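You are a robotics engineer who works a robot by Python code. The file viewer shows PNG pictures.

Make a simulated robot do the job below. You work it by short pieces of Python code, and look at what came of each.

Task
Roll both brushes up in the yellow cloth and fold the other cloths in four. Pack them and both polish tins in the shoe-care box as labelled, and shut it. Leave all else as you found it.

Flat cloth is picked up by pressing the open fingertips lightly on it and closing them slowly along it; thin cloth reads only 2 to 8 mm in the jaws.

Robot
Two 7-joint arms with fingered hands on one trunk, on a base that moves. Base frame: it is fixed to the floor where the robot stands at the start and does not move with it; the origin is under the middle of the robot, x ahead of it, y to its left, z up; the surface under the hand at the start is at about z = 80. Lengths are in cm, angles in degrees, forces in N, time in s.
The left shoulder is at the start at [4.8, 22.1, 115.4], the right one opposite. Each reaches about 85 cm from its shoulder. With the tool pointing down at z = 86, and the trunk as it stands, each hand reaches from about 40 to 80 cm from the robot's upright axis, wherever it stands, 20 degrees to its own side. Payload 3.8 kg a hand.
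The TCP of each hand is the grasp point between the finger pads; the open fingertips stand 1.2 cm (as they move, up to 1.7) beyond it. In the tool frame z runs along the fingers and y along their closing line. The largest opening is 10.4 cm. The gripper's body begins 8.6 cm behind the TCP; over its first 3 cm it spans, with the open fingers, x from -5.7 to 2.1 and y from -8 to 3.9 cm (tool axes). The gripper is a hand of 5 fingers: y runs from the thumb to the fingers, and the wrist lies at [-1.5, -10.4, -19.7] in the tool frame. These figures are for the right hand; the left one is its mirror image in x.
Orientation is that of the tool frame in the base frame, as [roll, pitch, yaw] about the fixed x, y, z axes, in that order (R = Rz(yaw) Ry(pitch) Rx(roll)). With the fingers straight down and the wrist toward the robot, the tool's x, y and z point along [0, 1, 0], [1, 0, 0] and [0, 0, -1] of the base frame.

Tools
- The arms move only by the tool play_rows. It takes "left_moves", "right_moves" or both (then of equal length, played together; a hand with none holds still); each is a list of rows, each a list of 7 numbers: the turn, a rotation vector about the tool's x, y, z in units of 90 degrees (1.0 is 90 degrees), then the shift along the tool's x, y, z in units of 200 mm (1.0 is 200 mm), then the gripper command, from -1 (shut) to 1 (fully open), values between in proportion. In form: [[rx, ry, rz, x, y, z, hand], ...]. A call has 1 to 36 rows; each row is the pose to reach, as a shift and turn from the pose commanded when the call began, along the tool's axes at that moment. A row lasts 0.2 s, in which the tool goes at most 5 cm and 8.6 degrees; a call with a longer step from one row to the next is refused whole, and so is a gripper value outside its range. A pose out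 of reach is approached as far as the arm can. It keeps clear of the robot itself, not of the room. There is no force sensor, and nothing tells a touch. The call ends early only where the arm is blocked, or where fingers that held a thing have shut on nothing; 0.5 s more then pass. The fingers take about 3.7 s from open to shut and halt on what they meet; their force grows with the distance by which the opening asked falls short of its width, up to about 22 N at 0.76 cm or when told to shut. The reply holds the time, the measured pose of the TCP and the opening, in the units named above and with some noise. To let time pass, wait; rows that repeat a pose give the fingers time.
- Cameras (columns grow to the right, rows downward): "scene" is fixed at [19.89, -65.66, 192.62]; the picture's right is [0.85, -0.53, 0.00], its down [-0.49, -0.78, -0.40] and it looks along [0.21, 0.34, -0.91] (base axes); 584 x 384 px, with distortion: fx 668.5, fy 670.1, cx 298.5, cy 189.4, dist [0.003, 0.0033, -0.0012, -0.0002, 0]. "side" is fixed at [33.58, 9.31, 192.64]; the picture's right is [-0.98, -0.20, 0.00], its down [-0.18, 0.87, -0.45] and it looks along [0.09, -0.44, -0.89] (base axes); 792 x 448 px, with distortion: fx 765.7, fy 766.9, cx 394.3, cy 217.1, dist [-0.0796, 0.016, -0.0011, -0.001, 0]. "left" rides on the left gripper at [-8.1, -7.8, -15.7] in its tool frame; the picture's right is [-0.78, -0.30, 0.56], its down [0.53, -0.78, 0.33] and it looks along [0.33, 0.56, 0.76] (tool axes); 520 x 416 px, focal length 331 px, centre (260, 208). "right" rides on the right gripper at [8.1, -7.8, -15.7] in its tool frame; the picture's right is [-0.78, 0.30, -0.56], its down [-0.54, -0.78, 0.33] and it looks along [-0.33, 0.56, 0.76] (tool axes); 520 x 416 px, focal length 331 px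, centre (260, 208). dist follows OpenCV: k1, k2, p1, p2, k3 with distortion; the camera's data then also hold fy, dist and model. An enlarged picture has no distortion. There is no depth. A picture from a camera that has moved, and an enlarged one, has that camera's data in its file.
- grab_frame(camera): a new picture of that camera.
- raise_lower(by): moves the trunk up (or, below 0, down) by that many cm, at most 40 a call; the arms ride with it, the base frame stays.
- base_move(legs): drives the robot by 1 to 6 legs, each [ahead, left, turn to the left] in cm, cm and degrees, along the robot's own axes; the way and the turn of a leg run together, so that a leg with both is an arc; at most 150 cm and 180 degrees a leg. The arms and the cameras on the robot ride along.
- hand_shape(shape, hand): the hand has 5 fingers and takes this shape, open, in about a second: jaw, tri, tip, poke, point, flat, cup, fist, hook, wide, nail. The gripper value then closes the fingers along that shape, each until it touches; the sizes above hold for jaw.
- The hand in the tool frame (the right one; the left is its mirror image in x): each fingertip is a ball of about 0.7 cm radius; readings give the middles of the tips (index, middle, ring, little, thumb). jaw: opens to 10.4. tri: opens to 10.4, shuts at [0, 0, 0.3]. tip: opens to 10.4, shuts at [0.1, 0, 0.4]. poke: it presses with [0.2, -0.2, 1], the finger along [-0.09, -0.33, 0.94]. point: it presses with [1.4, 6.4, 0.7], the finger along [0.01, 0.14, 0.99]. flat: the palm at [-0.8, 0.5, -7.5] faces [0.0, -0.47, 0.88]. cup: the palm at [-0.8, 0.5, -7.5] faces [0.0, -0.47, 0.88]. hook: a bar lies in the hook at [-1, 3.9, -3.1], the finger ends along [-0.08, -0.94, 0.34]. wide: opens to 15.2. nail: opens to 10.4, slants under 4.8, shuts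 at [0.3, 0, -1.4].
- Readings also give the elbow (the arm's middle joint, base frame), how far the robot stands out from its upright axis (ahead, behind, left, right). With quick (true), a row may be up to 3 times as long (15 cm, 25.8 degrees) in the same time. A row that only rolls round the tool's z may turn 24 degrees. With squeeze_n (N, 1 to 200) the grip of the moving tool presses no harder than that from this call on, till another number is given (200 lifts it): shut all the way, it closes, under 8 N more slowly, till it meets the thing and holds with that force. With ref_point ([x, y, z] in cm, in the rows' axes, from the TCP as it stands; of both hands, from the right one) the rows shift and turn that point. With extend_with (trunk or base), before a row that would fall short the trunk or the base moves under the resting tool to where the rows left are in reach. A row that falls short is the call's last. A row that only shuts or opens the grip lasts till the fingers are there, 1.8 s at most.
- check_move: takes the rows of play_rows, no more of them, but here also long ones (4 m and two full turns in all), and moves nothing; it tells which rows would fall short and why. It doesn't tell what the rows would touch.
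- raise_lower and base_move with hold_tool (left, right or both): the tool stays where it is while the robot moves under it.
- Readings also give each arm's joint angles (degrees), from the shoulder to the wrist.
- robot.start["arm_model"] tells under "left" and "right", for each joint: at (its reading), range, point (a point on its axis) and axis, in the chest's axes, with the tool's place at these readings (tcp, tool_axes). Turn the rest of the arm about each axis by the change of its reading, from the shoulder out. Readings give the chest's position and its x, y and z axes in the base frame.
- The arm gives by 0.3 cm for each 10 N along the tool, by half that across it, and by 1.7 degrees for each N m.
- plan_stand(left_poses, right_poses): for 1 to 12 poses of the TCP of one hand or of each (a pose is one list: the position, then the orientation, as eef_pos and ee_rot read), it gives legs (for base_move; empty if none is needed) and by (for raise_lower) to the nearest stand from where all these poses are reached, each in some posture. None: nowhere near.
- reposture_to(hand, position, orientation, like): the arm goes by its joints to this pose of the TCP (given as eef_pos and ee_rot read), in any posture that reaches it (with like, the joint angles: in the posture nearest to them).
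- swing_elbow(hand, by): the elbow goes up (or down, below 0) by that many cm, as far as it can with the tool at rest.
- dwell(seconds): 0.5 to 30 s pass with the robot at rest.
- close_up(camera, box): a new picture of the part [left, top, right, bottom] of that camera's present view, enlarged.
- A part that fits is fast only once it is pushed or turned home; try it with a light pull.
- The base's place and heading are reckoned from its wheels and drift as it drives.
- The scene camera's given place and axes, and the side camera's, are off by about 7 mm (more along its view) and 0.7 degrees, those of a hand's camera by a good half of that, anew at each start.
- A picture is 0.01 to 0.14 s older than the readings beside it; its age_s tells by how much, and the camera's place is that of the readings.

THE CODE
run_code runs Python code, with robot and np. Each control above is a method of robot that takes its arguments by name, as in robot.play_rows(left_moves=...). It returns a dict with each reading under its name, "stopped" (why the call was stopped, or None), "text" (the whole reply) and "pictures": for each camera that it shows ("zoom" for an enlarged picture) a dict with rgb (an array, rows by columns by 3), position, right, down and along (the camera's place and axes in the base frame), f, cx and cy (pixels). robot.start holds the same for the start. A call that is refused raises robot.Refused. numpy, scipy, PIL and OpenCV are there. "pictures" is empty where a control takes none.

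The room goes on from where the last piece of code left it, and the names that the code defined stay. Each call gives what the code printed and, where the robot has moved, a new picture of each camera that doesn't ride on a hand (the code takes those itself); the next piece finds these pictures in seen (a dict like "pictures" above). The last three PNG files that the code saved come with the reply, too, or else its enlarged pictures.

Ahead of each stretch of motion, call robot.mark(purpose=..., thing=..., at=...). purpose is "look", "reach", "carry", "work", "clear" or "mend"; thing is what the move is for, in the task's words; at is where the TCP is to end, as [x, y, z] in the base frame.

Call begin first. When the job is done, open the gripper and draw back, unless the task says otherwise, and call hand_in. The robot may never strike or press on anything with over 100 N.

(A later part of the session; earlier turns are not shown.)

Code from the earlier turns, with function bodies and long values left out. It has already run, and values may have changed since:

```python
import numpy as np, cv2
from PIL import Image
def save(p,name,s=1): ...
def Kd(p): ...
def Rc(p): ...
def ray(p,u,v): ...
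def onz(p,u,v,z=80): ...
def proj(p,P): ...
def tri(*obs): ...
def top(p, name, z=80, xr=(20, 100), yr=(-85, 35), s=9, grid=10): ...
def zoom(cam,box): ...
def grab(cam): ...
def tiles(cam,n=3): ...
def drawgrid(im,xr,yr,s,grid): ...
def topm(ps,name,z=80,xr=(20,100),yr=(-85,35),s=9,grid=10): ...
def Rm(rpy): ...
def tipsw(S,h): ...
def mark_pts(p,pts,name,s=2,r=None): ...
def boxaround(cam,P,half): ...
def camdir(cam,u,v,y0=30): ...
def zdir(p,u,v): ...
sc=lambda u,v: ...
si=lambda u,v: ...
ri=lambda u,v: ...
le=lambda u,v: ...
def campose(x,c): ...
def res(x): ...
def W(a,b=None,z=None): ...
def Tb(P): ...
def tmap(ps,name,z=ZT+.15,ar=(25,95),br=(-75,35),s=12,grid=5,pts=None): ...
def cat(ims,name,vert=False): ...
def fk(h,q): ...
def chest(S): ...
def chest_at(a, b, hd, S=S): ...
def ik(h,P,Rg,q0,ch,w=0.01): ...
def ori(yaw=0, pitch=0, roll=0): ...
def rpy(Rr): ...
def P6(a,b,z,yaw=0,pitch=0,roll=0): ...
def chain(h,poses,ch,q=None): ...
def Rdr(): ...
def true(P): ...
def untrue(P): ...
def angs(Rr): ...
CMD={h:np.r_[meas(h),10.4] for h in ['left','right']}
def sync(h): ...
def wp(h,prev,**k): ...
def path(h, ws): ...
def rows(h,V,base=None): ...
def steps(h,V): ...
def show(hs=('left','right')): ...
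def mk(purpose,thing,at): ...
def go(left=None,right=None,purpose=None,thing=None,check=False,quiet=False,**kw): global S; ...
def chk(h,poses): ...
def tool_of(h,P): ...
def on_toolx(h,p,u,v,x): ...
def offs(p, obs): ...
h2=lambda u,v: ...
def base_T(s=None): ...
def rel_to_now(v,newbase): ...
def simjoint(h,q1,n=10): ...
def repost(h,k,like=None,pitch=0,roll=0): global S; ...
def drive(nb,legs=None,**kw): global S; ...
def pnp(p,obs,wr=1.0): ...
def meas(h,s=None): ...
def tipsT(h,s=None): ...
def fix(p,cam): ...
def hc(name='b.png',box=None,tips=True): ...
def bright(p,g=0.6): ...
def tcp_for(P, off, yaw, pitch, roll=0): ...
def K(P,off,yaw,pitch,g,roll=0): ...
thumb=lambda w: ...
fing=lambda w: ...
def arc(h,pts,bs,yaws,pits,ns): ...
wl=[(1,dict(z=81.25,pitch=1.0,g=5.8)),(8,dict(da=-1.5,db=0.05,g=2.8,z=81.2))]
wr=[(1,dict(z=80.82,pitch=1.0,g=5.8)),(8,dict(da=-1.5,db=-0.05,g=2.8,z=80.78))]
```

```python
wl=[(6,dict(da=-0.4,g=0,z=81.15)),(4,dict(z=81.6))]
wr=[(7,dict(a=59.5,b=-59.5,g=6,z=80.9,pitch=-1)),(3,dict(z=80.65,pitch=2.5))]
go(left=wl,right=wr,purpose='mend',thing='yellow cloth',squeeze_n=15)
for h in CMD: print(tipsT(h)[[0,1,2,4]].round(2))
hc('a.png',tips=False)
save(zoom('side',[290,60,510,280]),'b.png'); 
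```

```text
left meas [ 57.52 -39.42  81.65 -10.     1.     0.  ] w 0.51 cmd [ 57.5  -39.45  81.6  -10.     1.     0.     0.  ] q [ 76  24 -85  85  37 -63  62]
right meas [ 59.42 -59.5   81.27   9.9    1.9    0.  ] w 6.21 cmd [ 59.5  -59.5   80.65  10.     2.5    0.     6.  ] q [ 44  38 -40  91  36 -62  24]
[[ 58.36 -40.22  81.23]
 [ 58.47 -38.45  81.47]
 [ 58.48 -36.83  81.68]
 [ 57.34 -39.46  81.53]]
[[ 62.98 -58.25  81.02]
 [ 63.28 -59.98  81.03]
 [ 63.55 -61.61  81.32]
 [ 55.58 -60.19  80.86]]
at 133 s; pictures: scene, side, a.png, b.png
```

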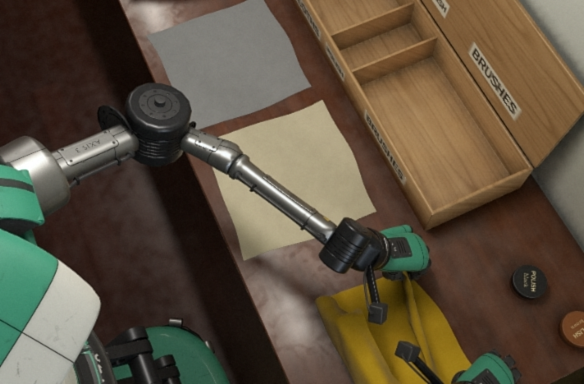

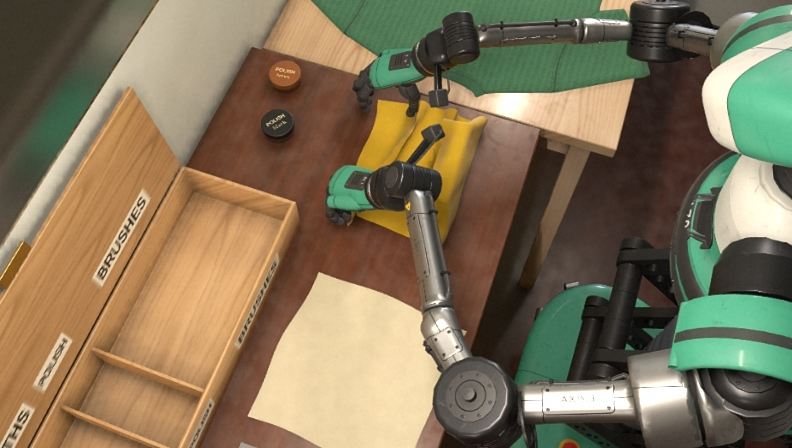

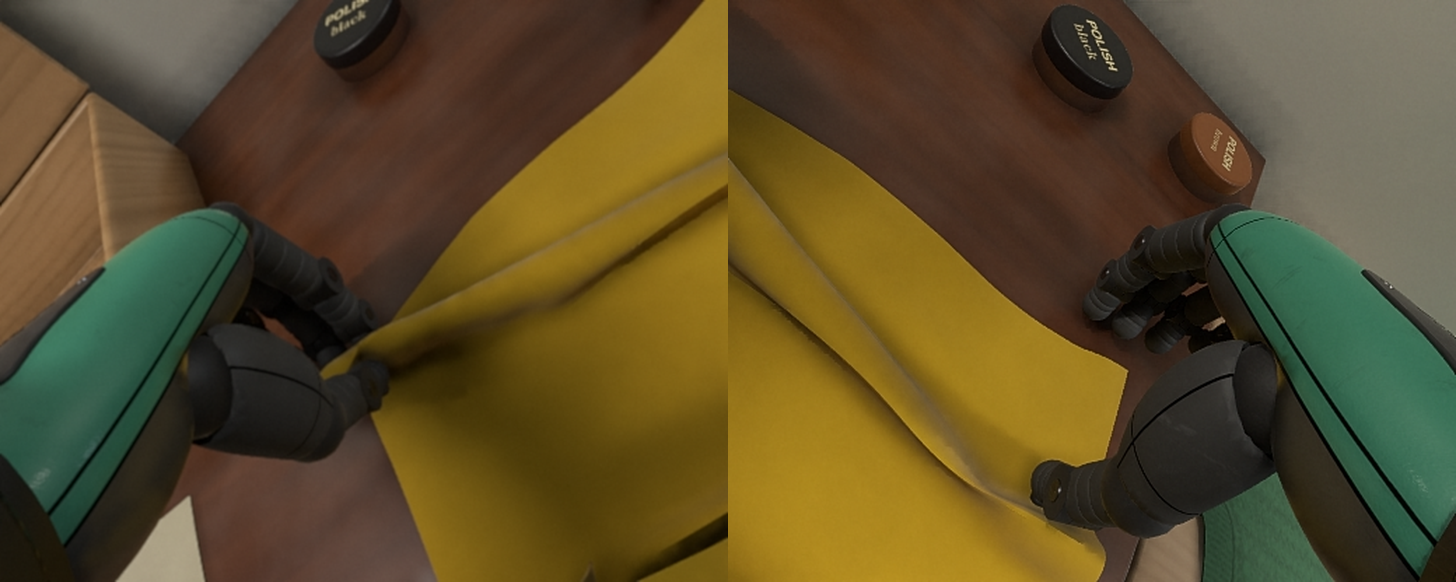

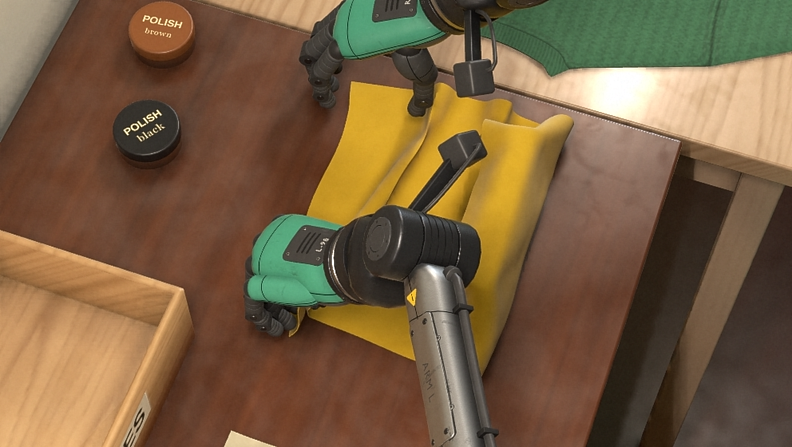

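```python
wr=[(4,dict(a=62.3,z=80.9)),(2,dict(a=62.0,z=82.2,pitch=1)),(3,dict(a=59.3,z=82.2)),(2,dict(a=59.1,z=80.75,pitch=1.0))]
go(right=wr,purpose='mend',thing='yellow cloth')
print(tipsT('right')[[0,1,2,4]].round(2))
a=Image.fromarray(grab('right')['rgb'])
wr=[(8,dict(a=58.9,g=2.8,z=80.65,pitch=3.0))]
go(right=wr,purpose='work',thing='yellow cloth')
print(tipsT('right')[[0,1,2,4]].round(2))
cat([i.resize((728,582)) for i in [a,Image.fromarray(grab('right')['rgb'])]],'a.png')
save(zoom('side',[290,60,510,280]),'b.png'); 
```

```text
right meas [ 59.09 -59.46  81.2   10.     1.1   -0.2 ] w 6.03 cmd [ 59.1  -59.5   80.75  10.     1.     0.     6.  ] q [ 45  38 -41  92  36 -63  24]
[[ 62.64 -58.2   80.9 ]
 [ 62.95 -59.92  80.92]
 [ 63.3  -61.63  81.26]
 [ 55.32 -60.06  80.86]]
right meas [ 58.98 -59.5   80.95   9.99   3.4    0.1 ] w 2.25 cmd [ 58.9  -59.5   80.65  10.     3.     0.     2.8 ] q [ 43  40 -41  93  35 -60  26]
[[ 60.53 -58.67  80.65]
 [ 61.07 -60.24  80.82]
 [ 60.97 -62.03  81.05]
 [ 58.01 -59.65  80.88]]
at 137 s; pictures: scene, side, a.png, b.png
```

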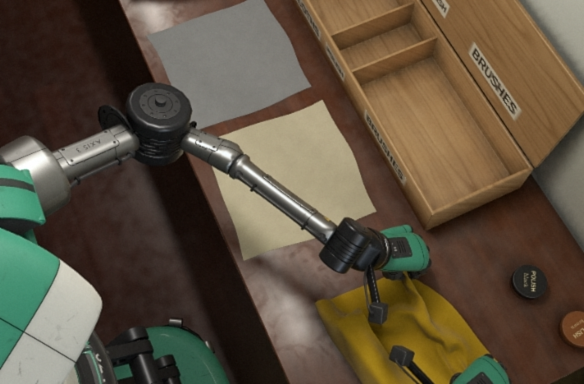

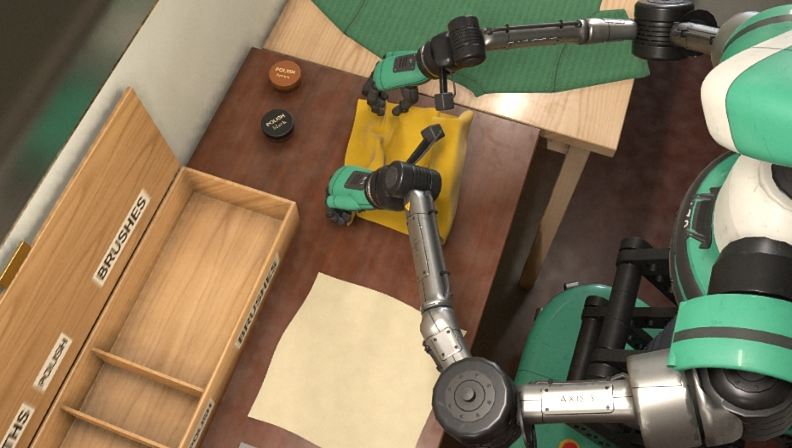

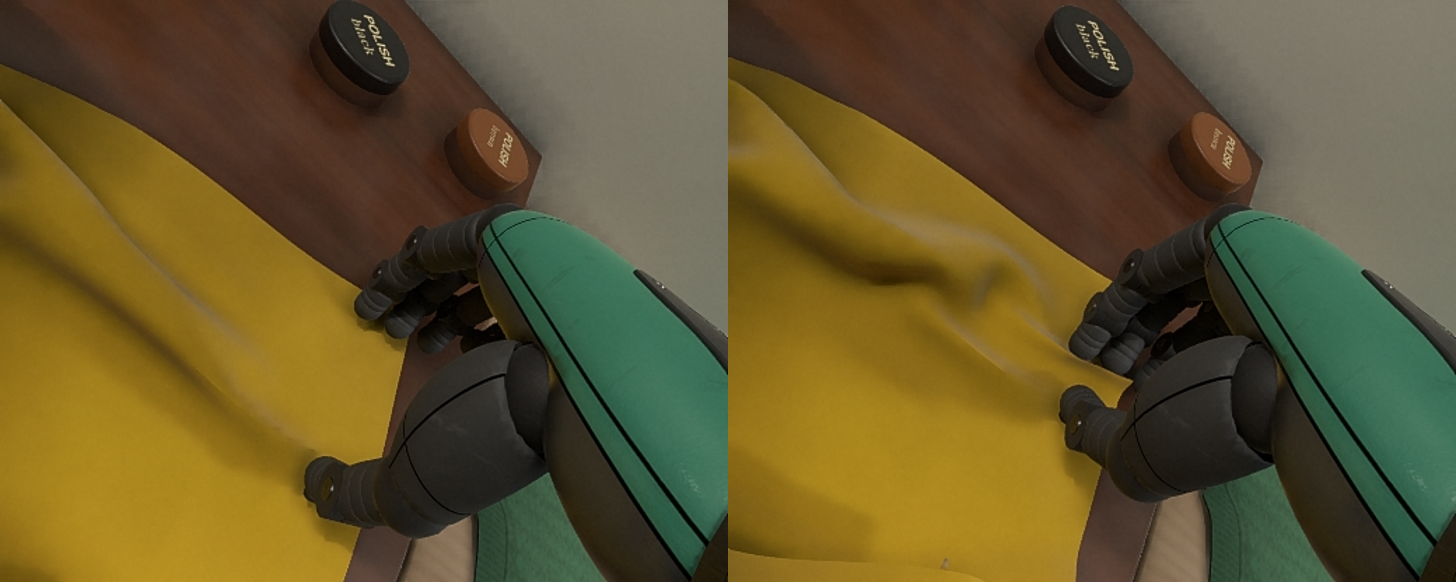

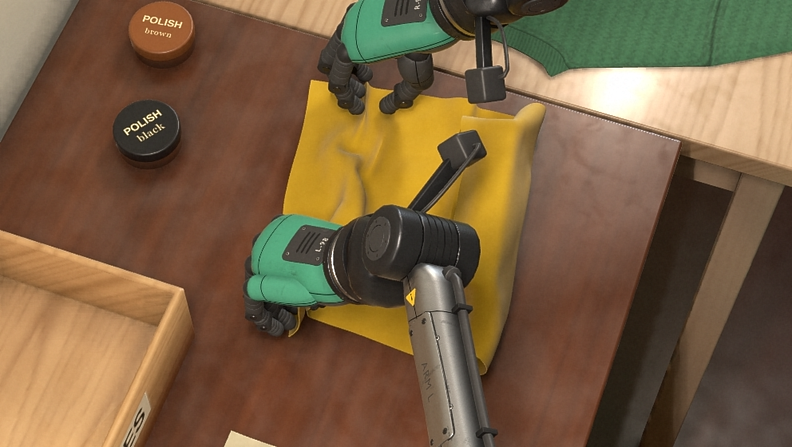

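```python
cat([bright(zoom('right',[190,210,330,322]),.8).resize((780,624)),bright(zoom('left',[190,210,330,322]),.8).resize((780,624))],'a.png')
save(zoom('side',[350,70,430,130]),'b.png'); save(zoom('scene',[400,300,520,384]),'c.png',1.5)
```

```text
at 137 s; pictures: a.png, b.png, c.png
```

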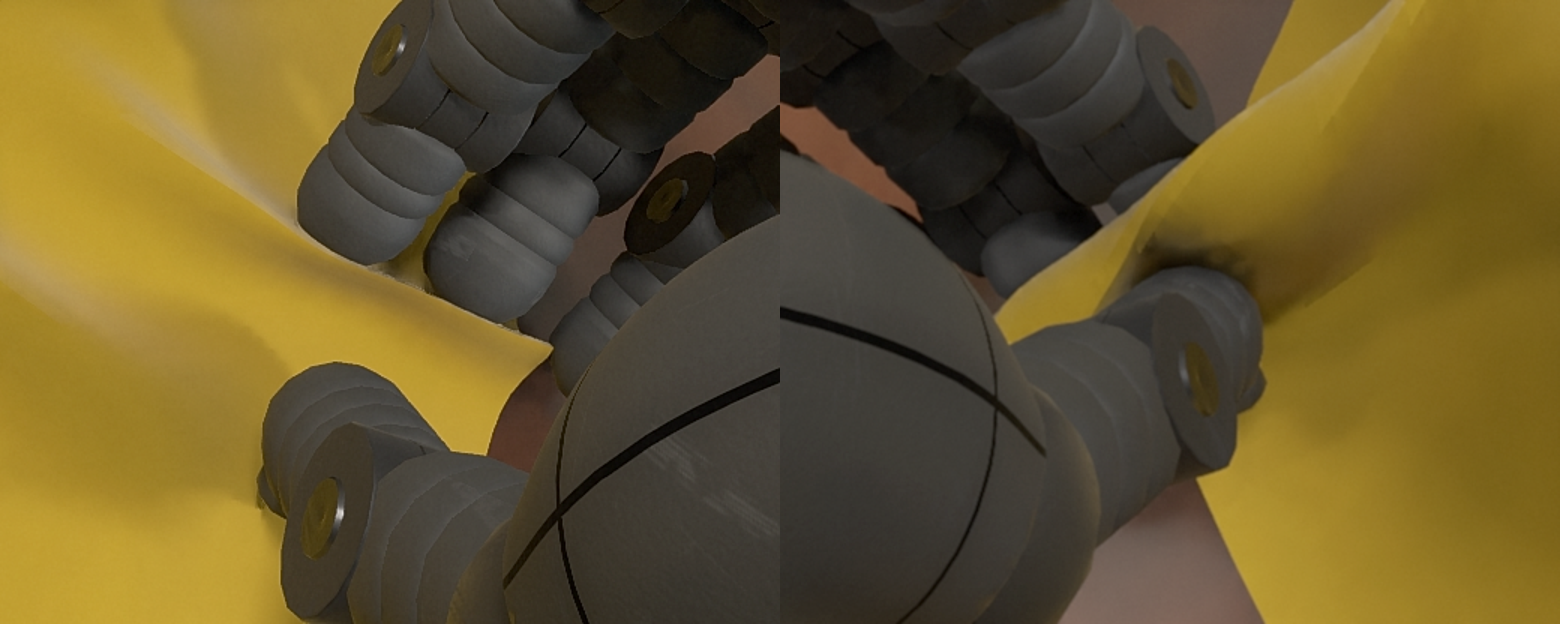

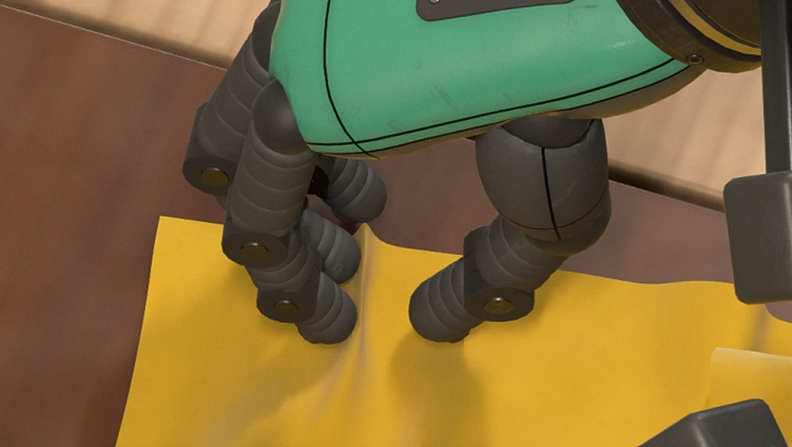

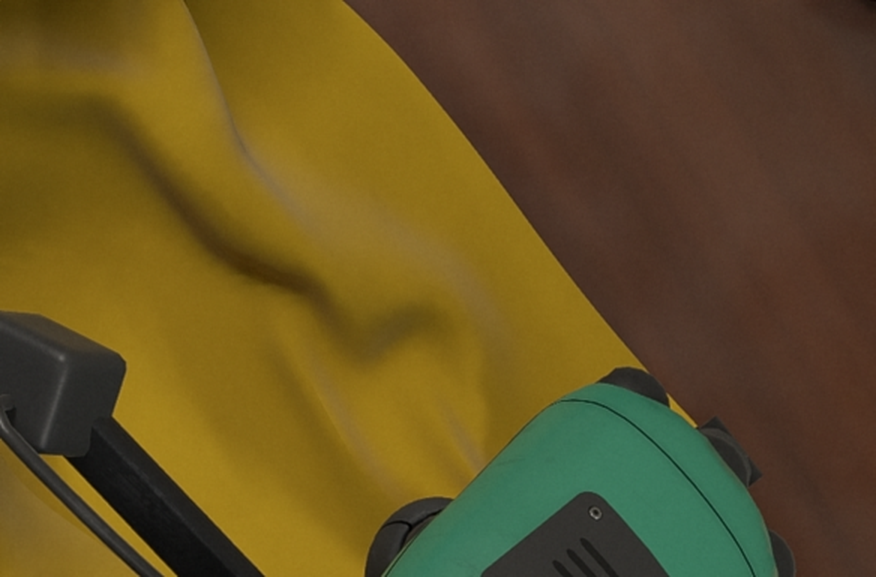

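```python
wr=[(2,dict(z=81.6,g=3.0,a=59.3,pitch=3)),(3,dict(a=60.6,g=4.3,z=81.6,pitch=1.5)),(2,dict(z=80.7,pitch=0.5,a=60.6)),(10,dict(a=58.8,g=0.4,z=80.7,pitch=1.5)),(2,dict(g=0,z=80.85))]
go(right=wr,purpose='work',thing='yellow cloth',squeeze_n=15)
print(tipsT('right')[[0,1,2,4]].round(2))
hc('a.png',tips=False)
save(zoom('side',[350,70,430,130]),'b.png')
tmap(zoom('side',[290,60,580,300]),'c.png',ar=(35,70),br=(-70,-30),s=18,z=81)
```

```text
right meas [ 58.76 -59.48  81.05  10.1    1.6    0.1 ] w 0.66 cmd [ 58.8  -59.5   80.85  10.     1.5    0.     0.  ] q [ 44  39 -41  93  36 -62  24]
[[ 59.71 -58.78  80.63]
 [ 59.84 -60.3   80.78]
 [ 59.85 -62.12  80.91]
 [ 58.67 -59.39  81.05]]
at 143 s; pictures: scene, side, a.png, b.png, c.png
```

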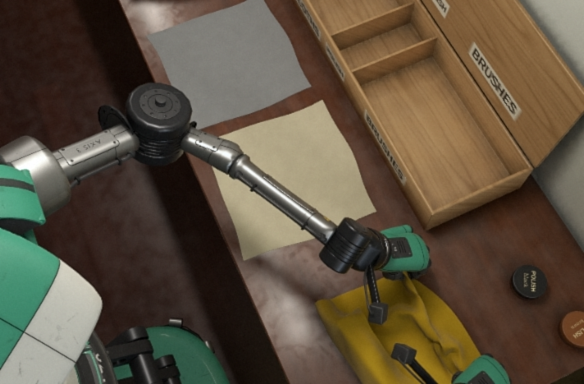

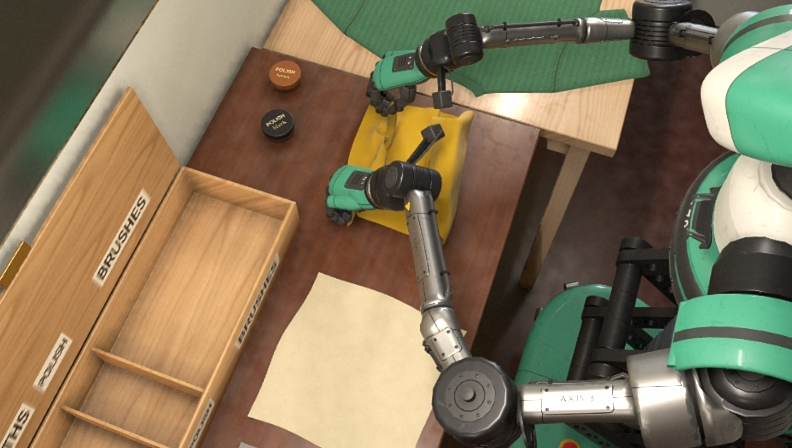

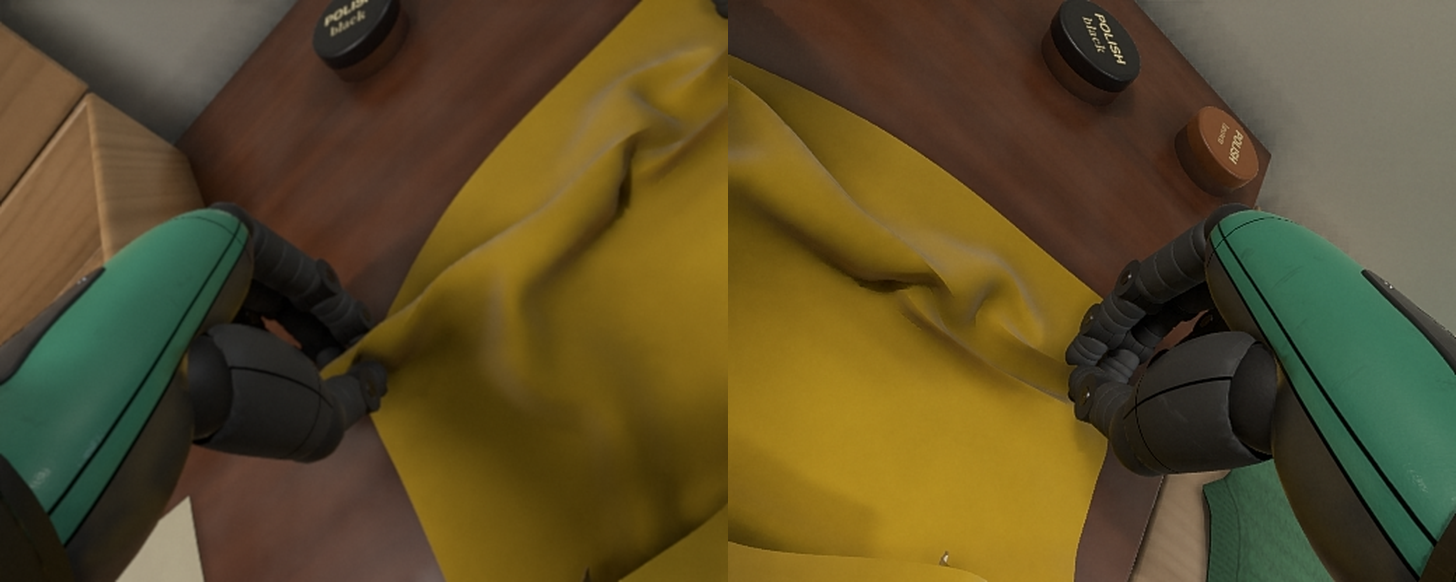

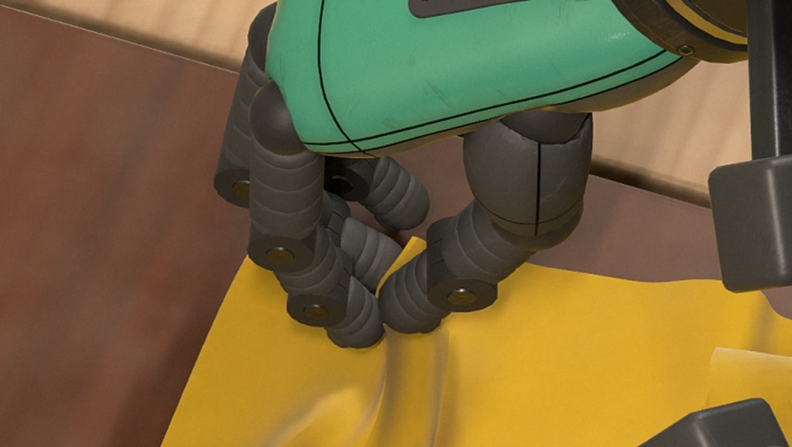

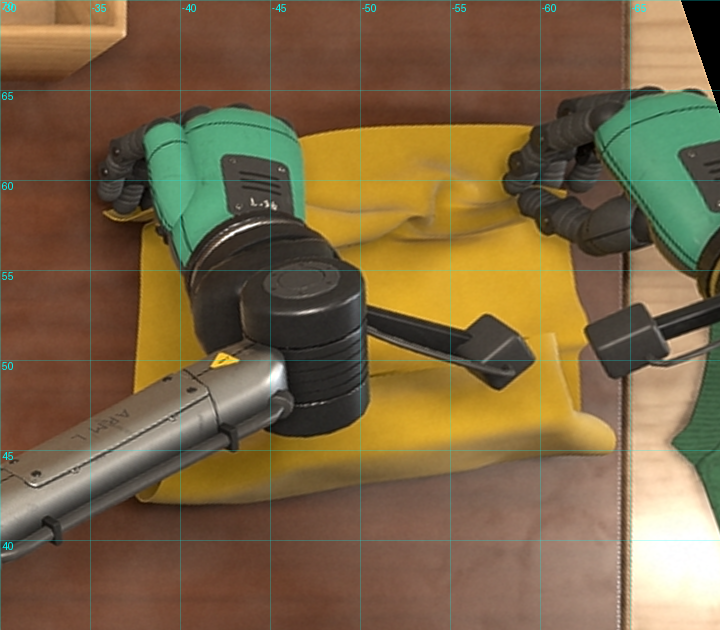

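```python
wl=[(4,dict(a=57.1,z=84.2,pitch=3,yaw=-12))]
wr=[(4,dict(a=58.4,z=83.8,pitch=3,yaw=12))]
go(left=wl,right=wr,purpose='work',thing='yellow cloth')
hc('a.png',tips=False)
save(zoom('side',[290,60,510,280]),'b.png')
```

```text
left meas [ 57.08 -39.47  84.25 -11.9    3.    -0.  ] w 0.48 cmd [ 57.1  -39.45  84.2  -12.     3.     0.     0.  ] q [ 78  26 -85  90  38 -64  62]
right meas [ 58.39 -59.48  83.8   11.69   3.2    0.1 ] w 0.39 cmd [ 58.4 -59.5  83.8  12.    3.    0.    0. ] q [ 44  41 -39  97  38 -64  24]
at 145 s; pictures: scene, side, a.png, b.png
```

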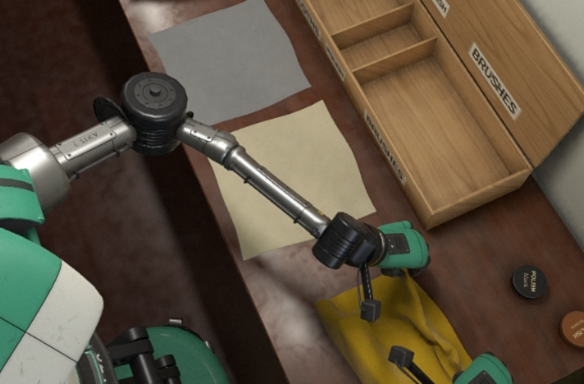

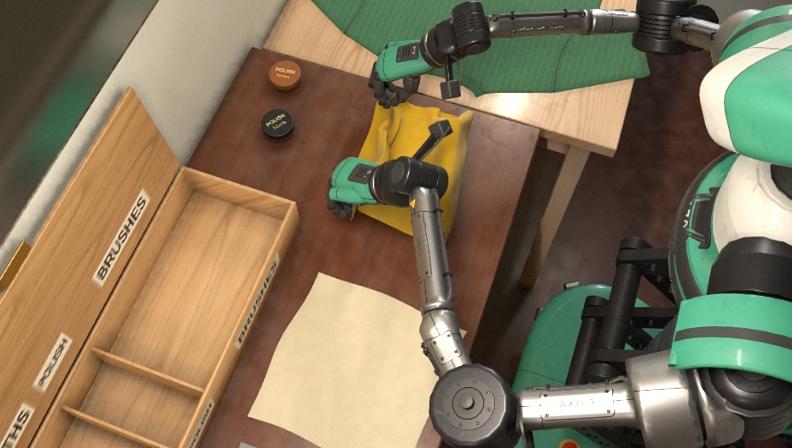

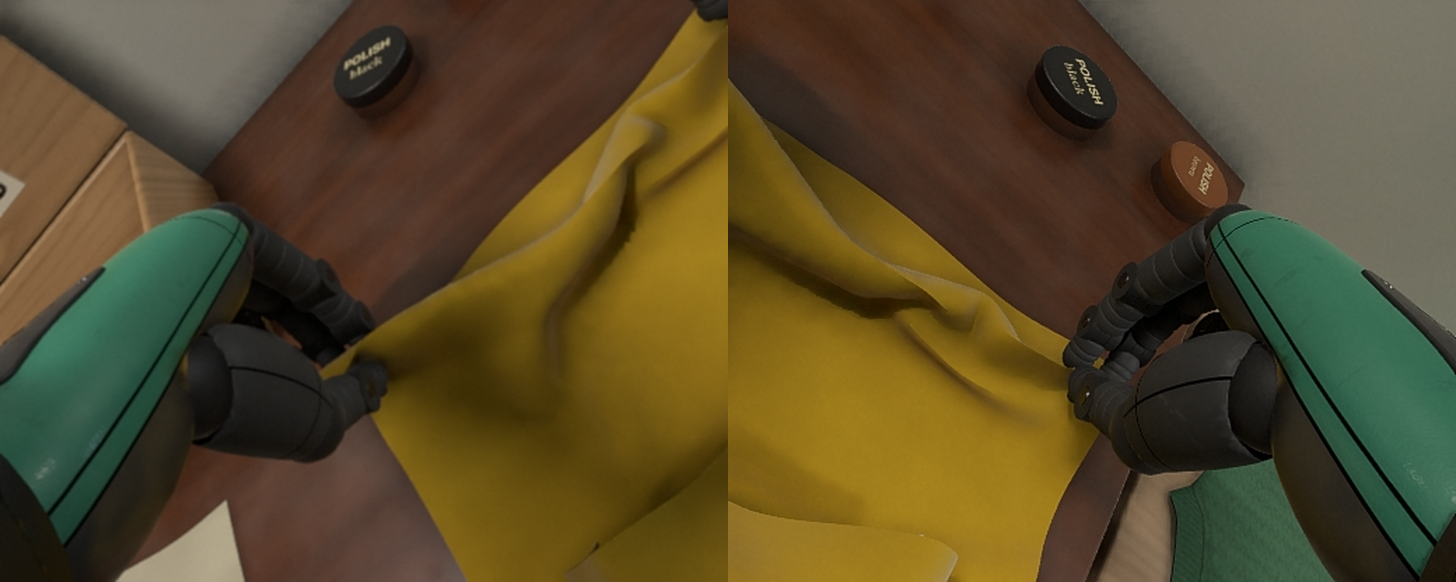

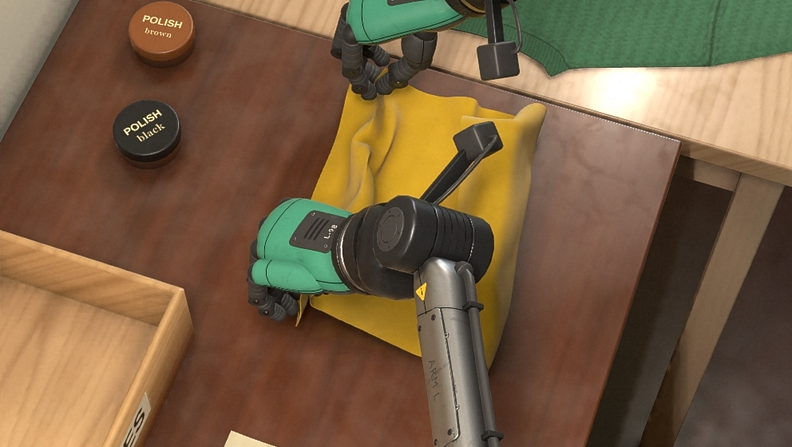

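```python
pit=[9,17,26,34,40,44]; ns=[3,3,3,3,2,2]
wl=arc('left',[(55,87.2),(51,89.8),(46.5,90.3),(42.8,88.2),(41.3,85.5),(41.6,83.9)],[-39.5,-39.6,-39.8,-40,-40,-40],[12,12,11,10,8,8],pit,ns)
wr=arc('right',[(56.9,87.2),(53.2,89.8),(48.8,90.3),(45.1,88.2),(43.6,85.5),(43.9,83.9)],[-59.6,-59.8,-60,-60.2,-60.2,-60.2],[13,15,16,17,18,18],pit,ns)
r=go(left=wl,right=wr,check=True)
if 'every row' in r['text']:
    VL=path('left',wl); VR=path('right',wr)
    go(left=VL[:12],right=VR[:12],purpose='work',thing='yellow cloth')
    hc('a.png',tips=False)
    save(zoom('side',[370,90,590,280]),'b.png'); save(zoom('scene',[250,240,470,384]),'c.png',1.5)
```

```text
16 {'left': (np.float64(1.72), np.float64(3.31)), 'right': (np.float64(1.67), np.float64(3.17))} every row is in reach
left fingertips at the last pose, as now bent (base frame): [[37.3, -46.0, 84.5], [37.4, -44.3, 84.4], [37.5, -42.7, 84.4], [37.2, -41.1, 85.3], [36.3, -45.2, 83.9]]
right fingertips at the last pose, as now bent (base frame): [[36.2, -65.0, 84.2], [36.3, -66.8, 84.1], [36.2, -68.5, 84.0], [35.8, -70.1, 85.0], [35.3, -65.8, 83.7]]
left meas [ 42.55 -40.    88.5   -9.97  34.     0.12] w 0.48 cmd [ 42.61 -39.97  88.49 -10.    34.     0.     0.  ] q [ 67  37 -98 131 -17 -87  92]
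right meas [ 44.92 -60.3   88.48  16.93  34.1    0.12] w 0.39 cmd [ 44.91 -60.26  88.49  17.    34.     0.     0.  ] q [-18  63  -4 136  -2 -28  57]
at 148 s; pictures: scene, side, a.png, b.png, c.png
```

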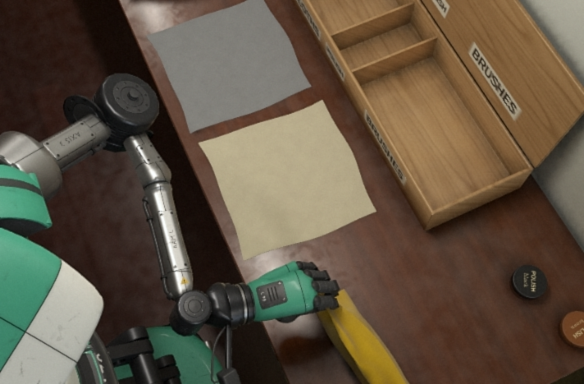

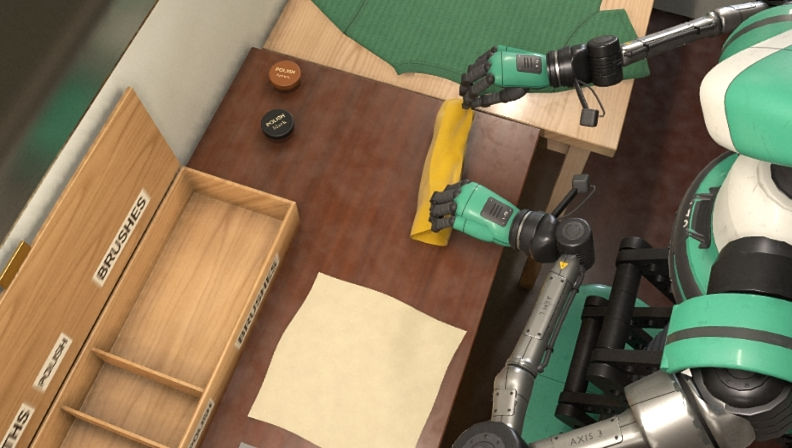

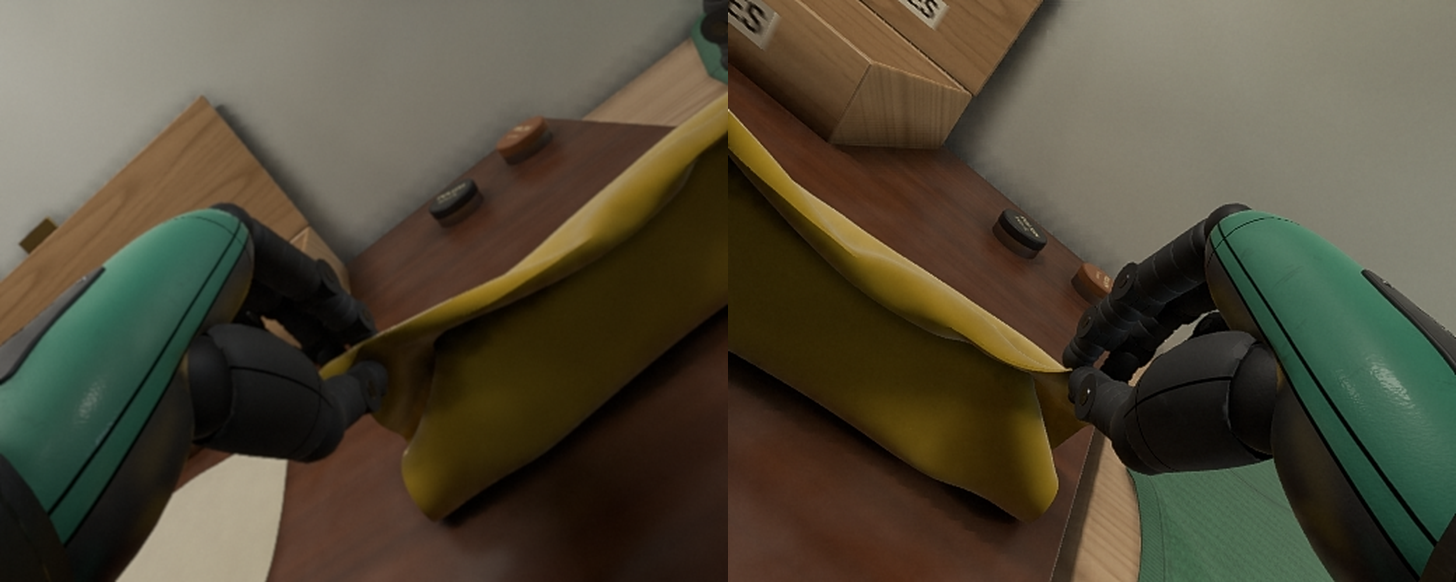

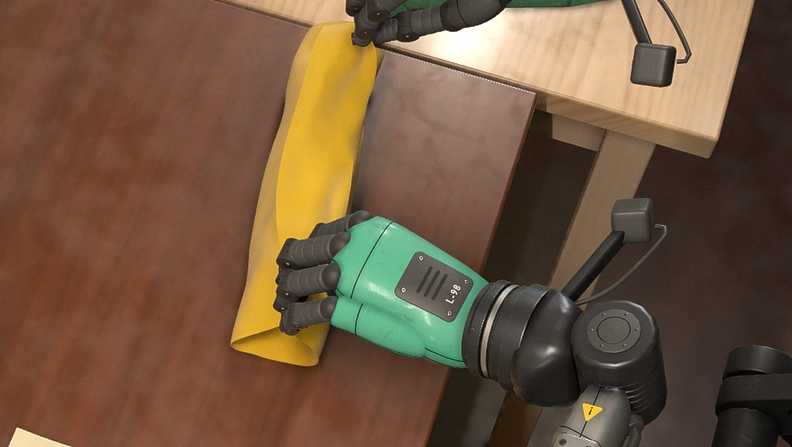

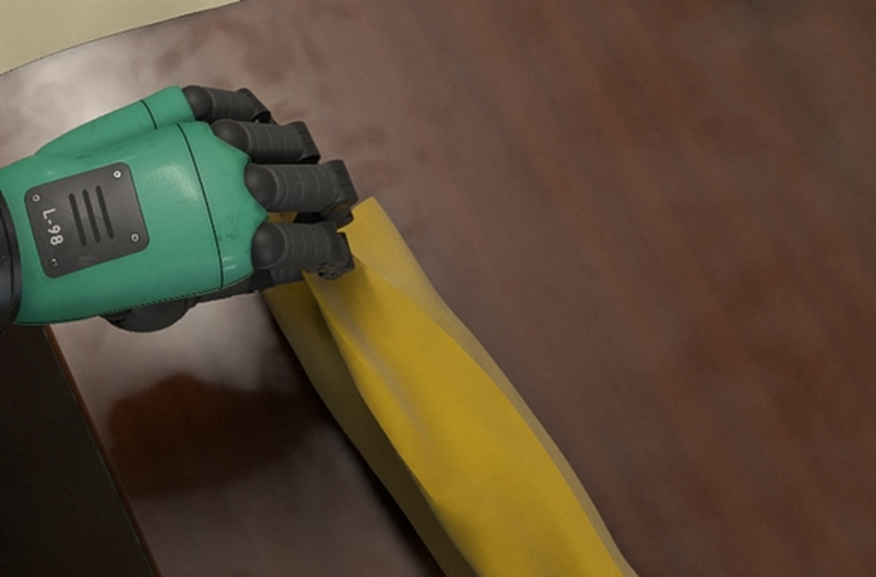

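```python
wl=arc('left',[(40.9,85.5),(41.1,83.4)],[-40,-40],[8,8],[40,44],[3,3])
wr=arc('right',[(43.2,85.5),(43.4,83.4)],[-60.2,-60.2],[18,18],[40,44],[3,3])
r=go(left=wl,right=wr,check=True)
if 'every row' in r['text']:
    go(left=wl,right=wr,purpose='work',thing='yellow cloth')
    hc('a.png',tips=False)
    save(zoom('side',[370,90,590,280]),'b.png'); save(zoom('scene',[250,240,470,384]),'c.png',1.5)
```

```text
6 {'left': (np.float64(1.4), np.float64(2.59)), 'right': (np.float64(1.4), np.float64(2.46))} every row is in reach
left fingertips at the last pose, as now bent (base frame): [[36.8, -45.9, 84.0], [36.9, -44.3, 83.9], [37.0, -42.6, 83.9], [36.7, -41.0, 84.8], [35.8, -45.1, 83.4]]
right fingertips at the last pose, as now bent (base frame): [[35.7, -65.0, 83.7], [35.8, -66.7, 83.6], [35.7, -68.5, 83.5], [35.3, -70.0, 84.5], [34.8, -65.8, 83.2]]
left meas [ 40.86 -39.95  83.67  -8.    43.8   -0.  ] w 0.48 cmd [ 40.86 -39.97  83.65  -8.    44.     0.     0.  ] q [  61   33 -108  123  -38  -91  101]
right meas [ 43.07 -60.19  83.74  18.    44.3    0.14] w 0.39 cmd [ 43.17 -60.28  83.65  18.    44.     0.     0.  ] q [-27  40  -2 128 -21  -7  52]
at 151 s; pictures: scene, side, a.png, b.png, c.png
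```

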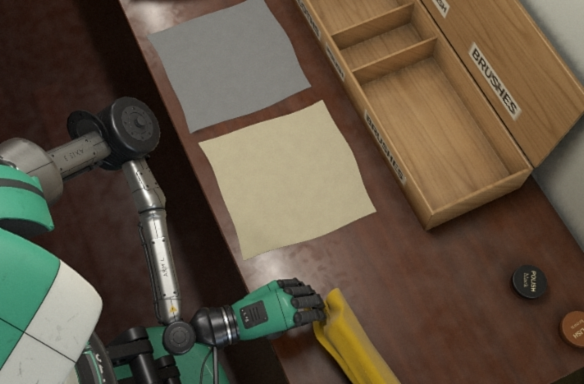

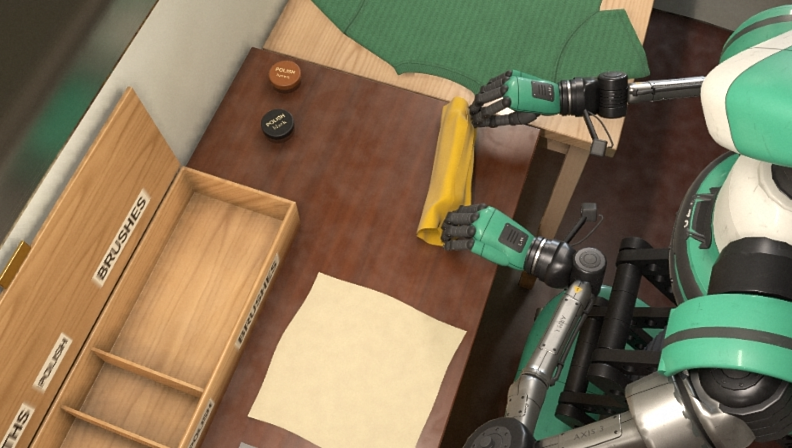

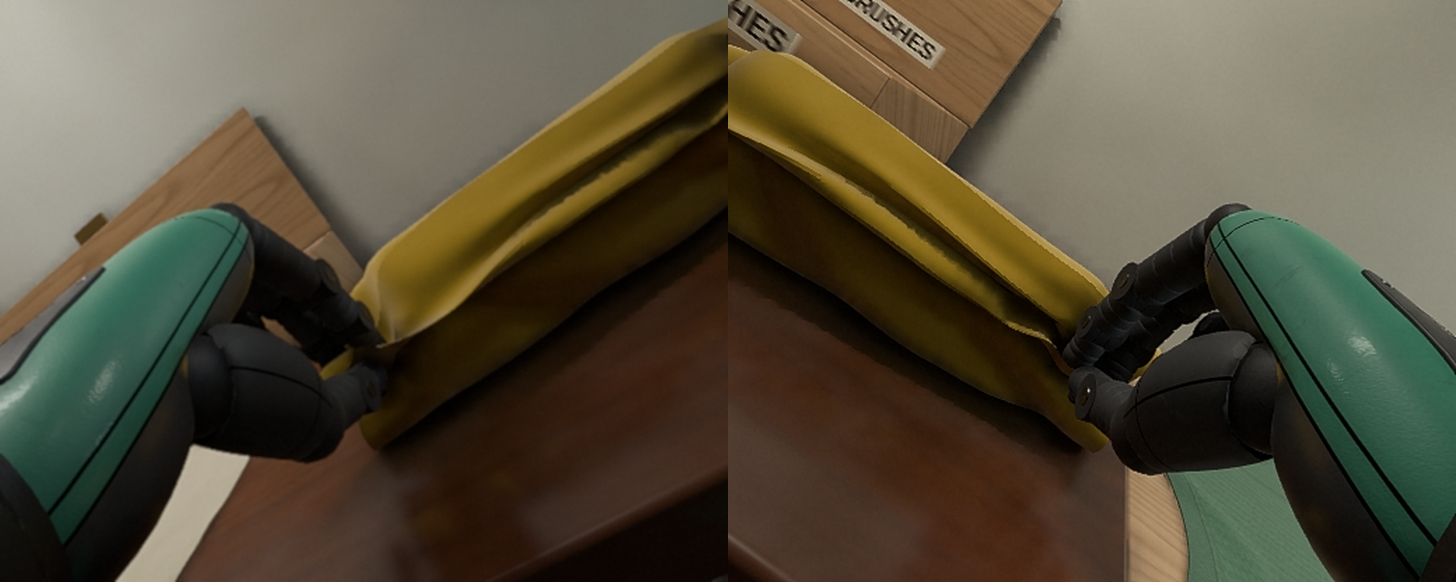

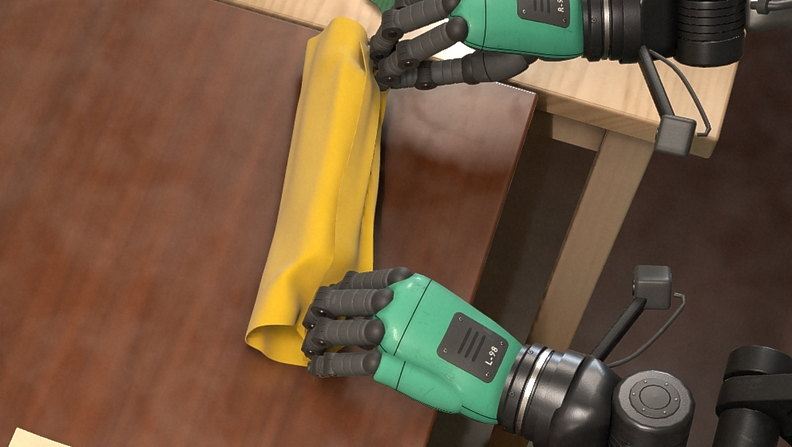

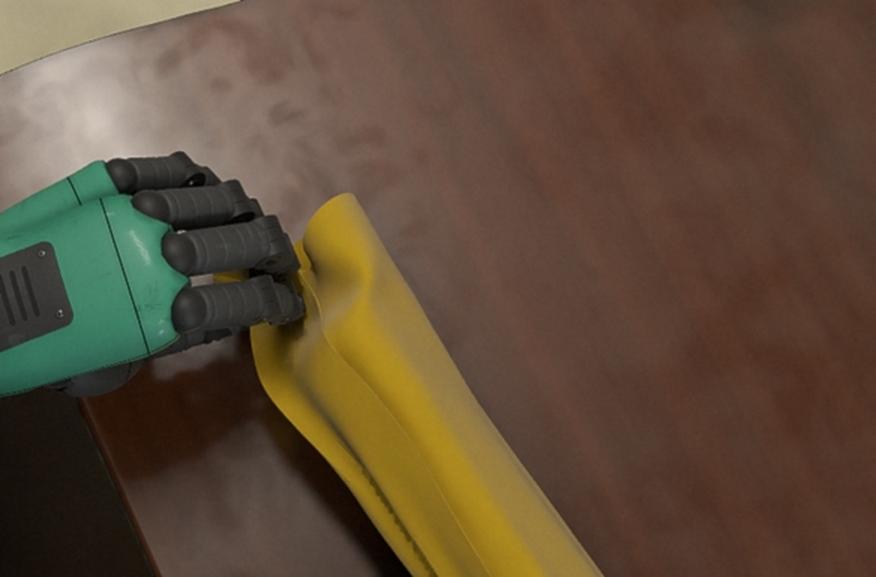

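```python
wl=[(4,dict(g=2.2,da=-0.8,dz=-0.6)),(5,dict(da=-4.5,dz=1.5,g=3.0))]
wr=[(4,dict(g=2.2,da=-0.8,dz=-0.6,db=-0.2)),(5,dict(da=-4.5,dz=1.5,db=-1,g=3.0))]
r=go(left=wl,right=wr,check=True)
if 'every row' in r['text']:
    go(left=wl,right=wr,purpose='clear',thing='yellow cloth')
    hc('a.png',tips=False)
    save(zoom('side',[370,90,590,280]),'b.png'); save(zoom('scene',[250,240,470,384]),'c.png',1.5)
```

```text
9 {'left': (np.float64(1.24), np.float64(0.0)), 'right': (np.float64(1.27), np.float64(0.0))} every row is in reach
left fingertips at the last pose, as now bent (base frame): [[31.5, -45.2, 84.8], [31.6, -43.6, 84.8], [31.8, -42.0, 84.8], [31.4, -40.3, 85.7], [30.6, -44.5, 84.3]]
right fingertips at the last pose, as now bent (base frame): [[30.3, -65.5, 84.6], [30.5, -67.2, 84.6], [30.3, -69.0, 84.4], [29.8, -70.5, 85.4], [29.4, -66.3, 84.1]]
left meas [ 35.56 -39.98  84.54  -7.9   44.1    0.  ] w 3.03 cmd [ 35.56 -39.97  84.55  -8.    44.     0.     3.  ] q [  57   32 -111  129  -44  -99   98]
right meas [ 37.84 -61.52  84.61  17.9   44.2    0.14] w 2.88 cmd [ 37.87 -61.48  84.55  18.    44.     0.     3.  ] q [-43  36   8 135 -22  -1  51]
at 156 s; pictures: scene, side, a.png, b.png, c.png
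```

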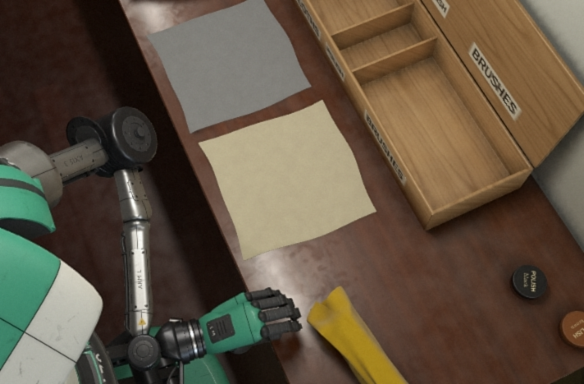

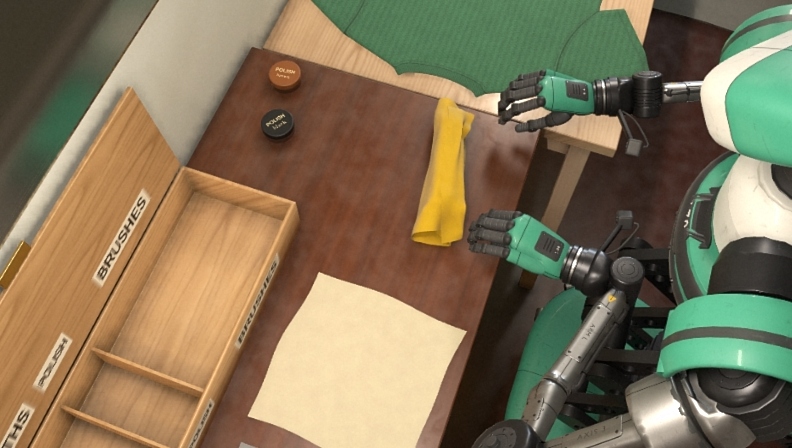

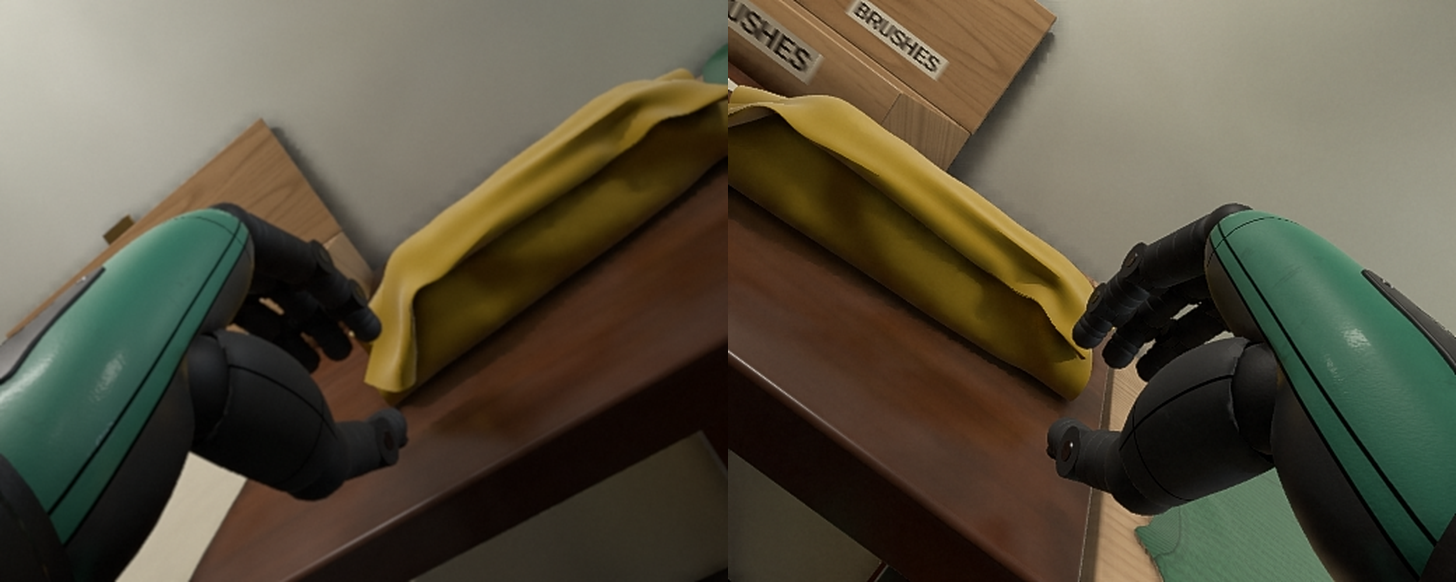

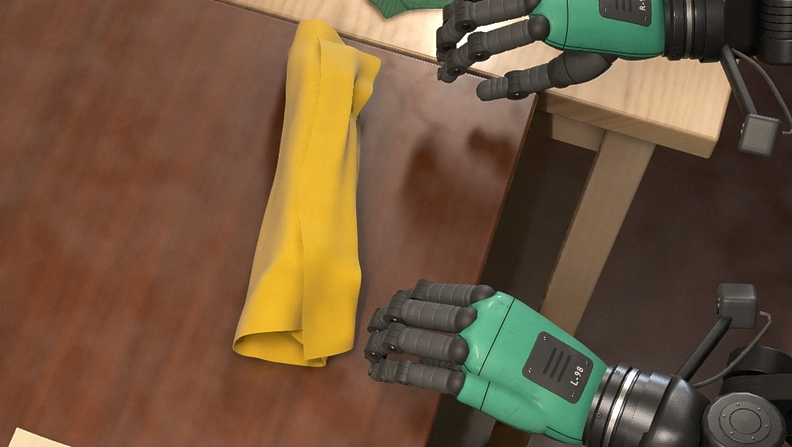

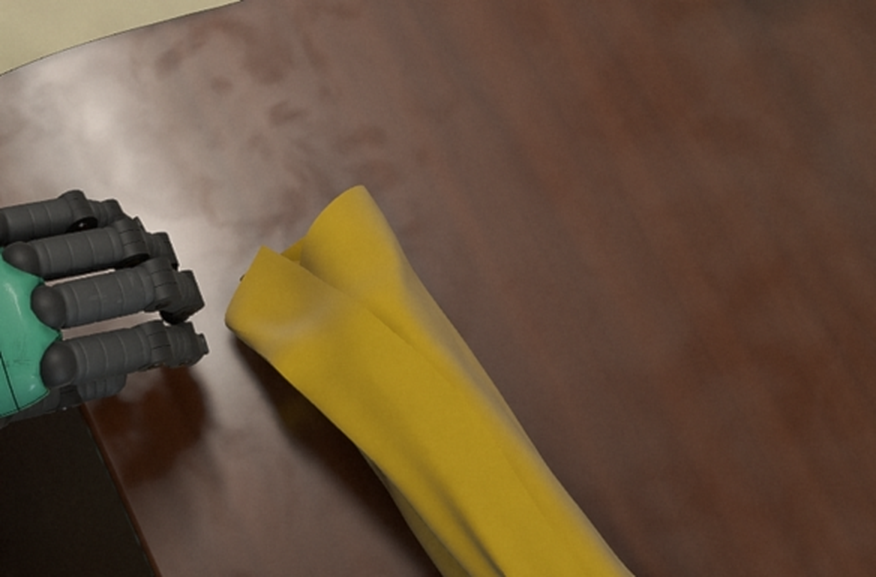

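```python
zs=zoom('side',[370,90,590,280]); zc=zoom('scene',[280,270,440,384]); pl=grab('left'); pr=grab('right')
cat([tmap(zs,None,z=85.8,ar=(36,53),br=(-68,-33),s=22,grid=1*5),tmap(zc,None,z=85.8,ar=(36,53),br=(-68,-33),s=22)],'a.png')
def vmap(p,a0,slope,br=(-68,-33),zr=(78,89),s=22):
    Wd=int((br[1]-br[0])*s); H=int((zr[1]-zr[0])*s)
    B,Z_=np.meshgrid(br[1]-(np.arange(Wd)+.5)/s,zr[1]-(np.arange(H)+.5)/s)
    uv=proj(p,W(np.stack([a0+slope*(B.ravel()+50),B.ravel(),Z_.ravel()],1))).astype(np.float32)
    im=cv2.remap(np.asarray(p['rgb']).astype(np.uint8),uv[:,0].reshape(H,Wd),uv[:,1].reshape(H,Wd),cv2.INTER_CUBIC)
    im=(255*(im/255.)**.7).astype(np.uint8)
    return drawgrid(im,zr,br,s,5)
cat([vmap(pl,43.5,-0.1),vmap(pr,43.5,-0.1),vmap(pl,42,-0.1),vmap(pr,42,-0.1)],'b.png',vert=True)
cat([Image.fromarray(zoom('side',[400,190,480,255])['rgb']),Image.fromarray(zoom('side',[415,90,495,145])['rgb'])],'c.png')
```

```text
at 156 s; pictures: a.png, b.png, c.png
```

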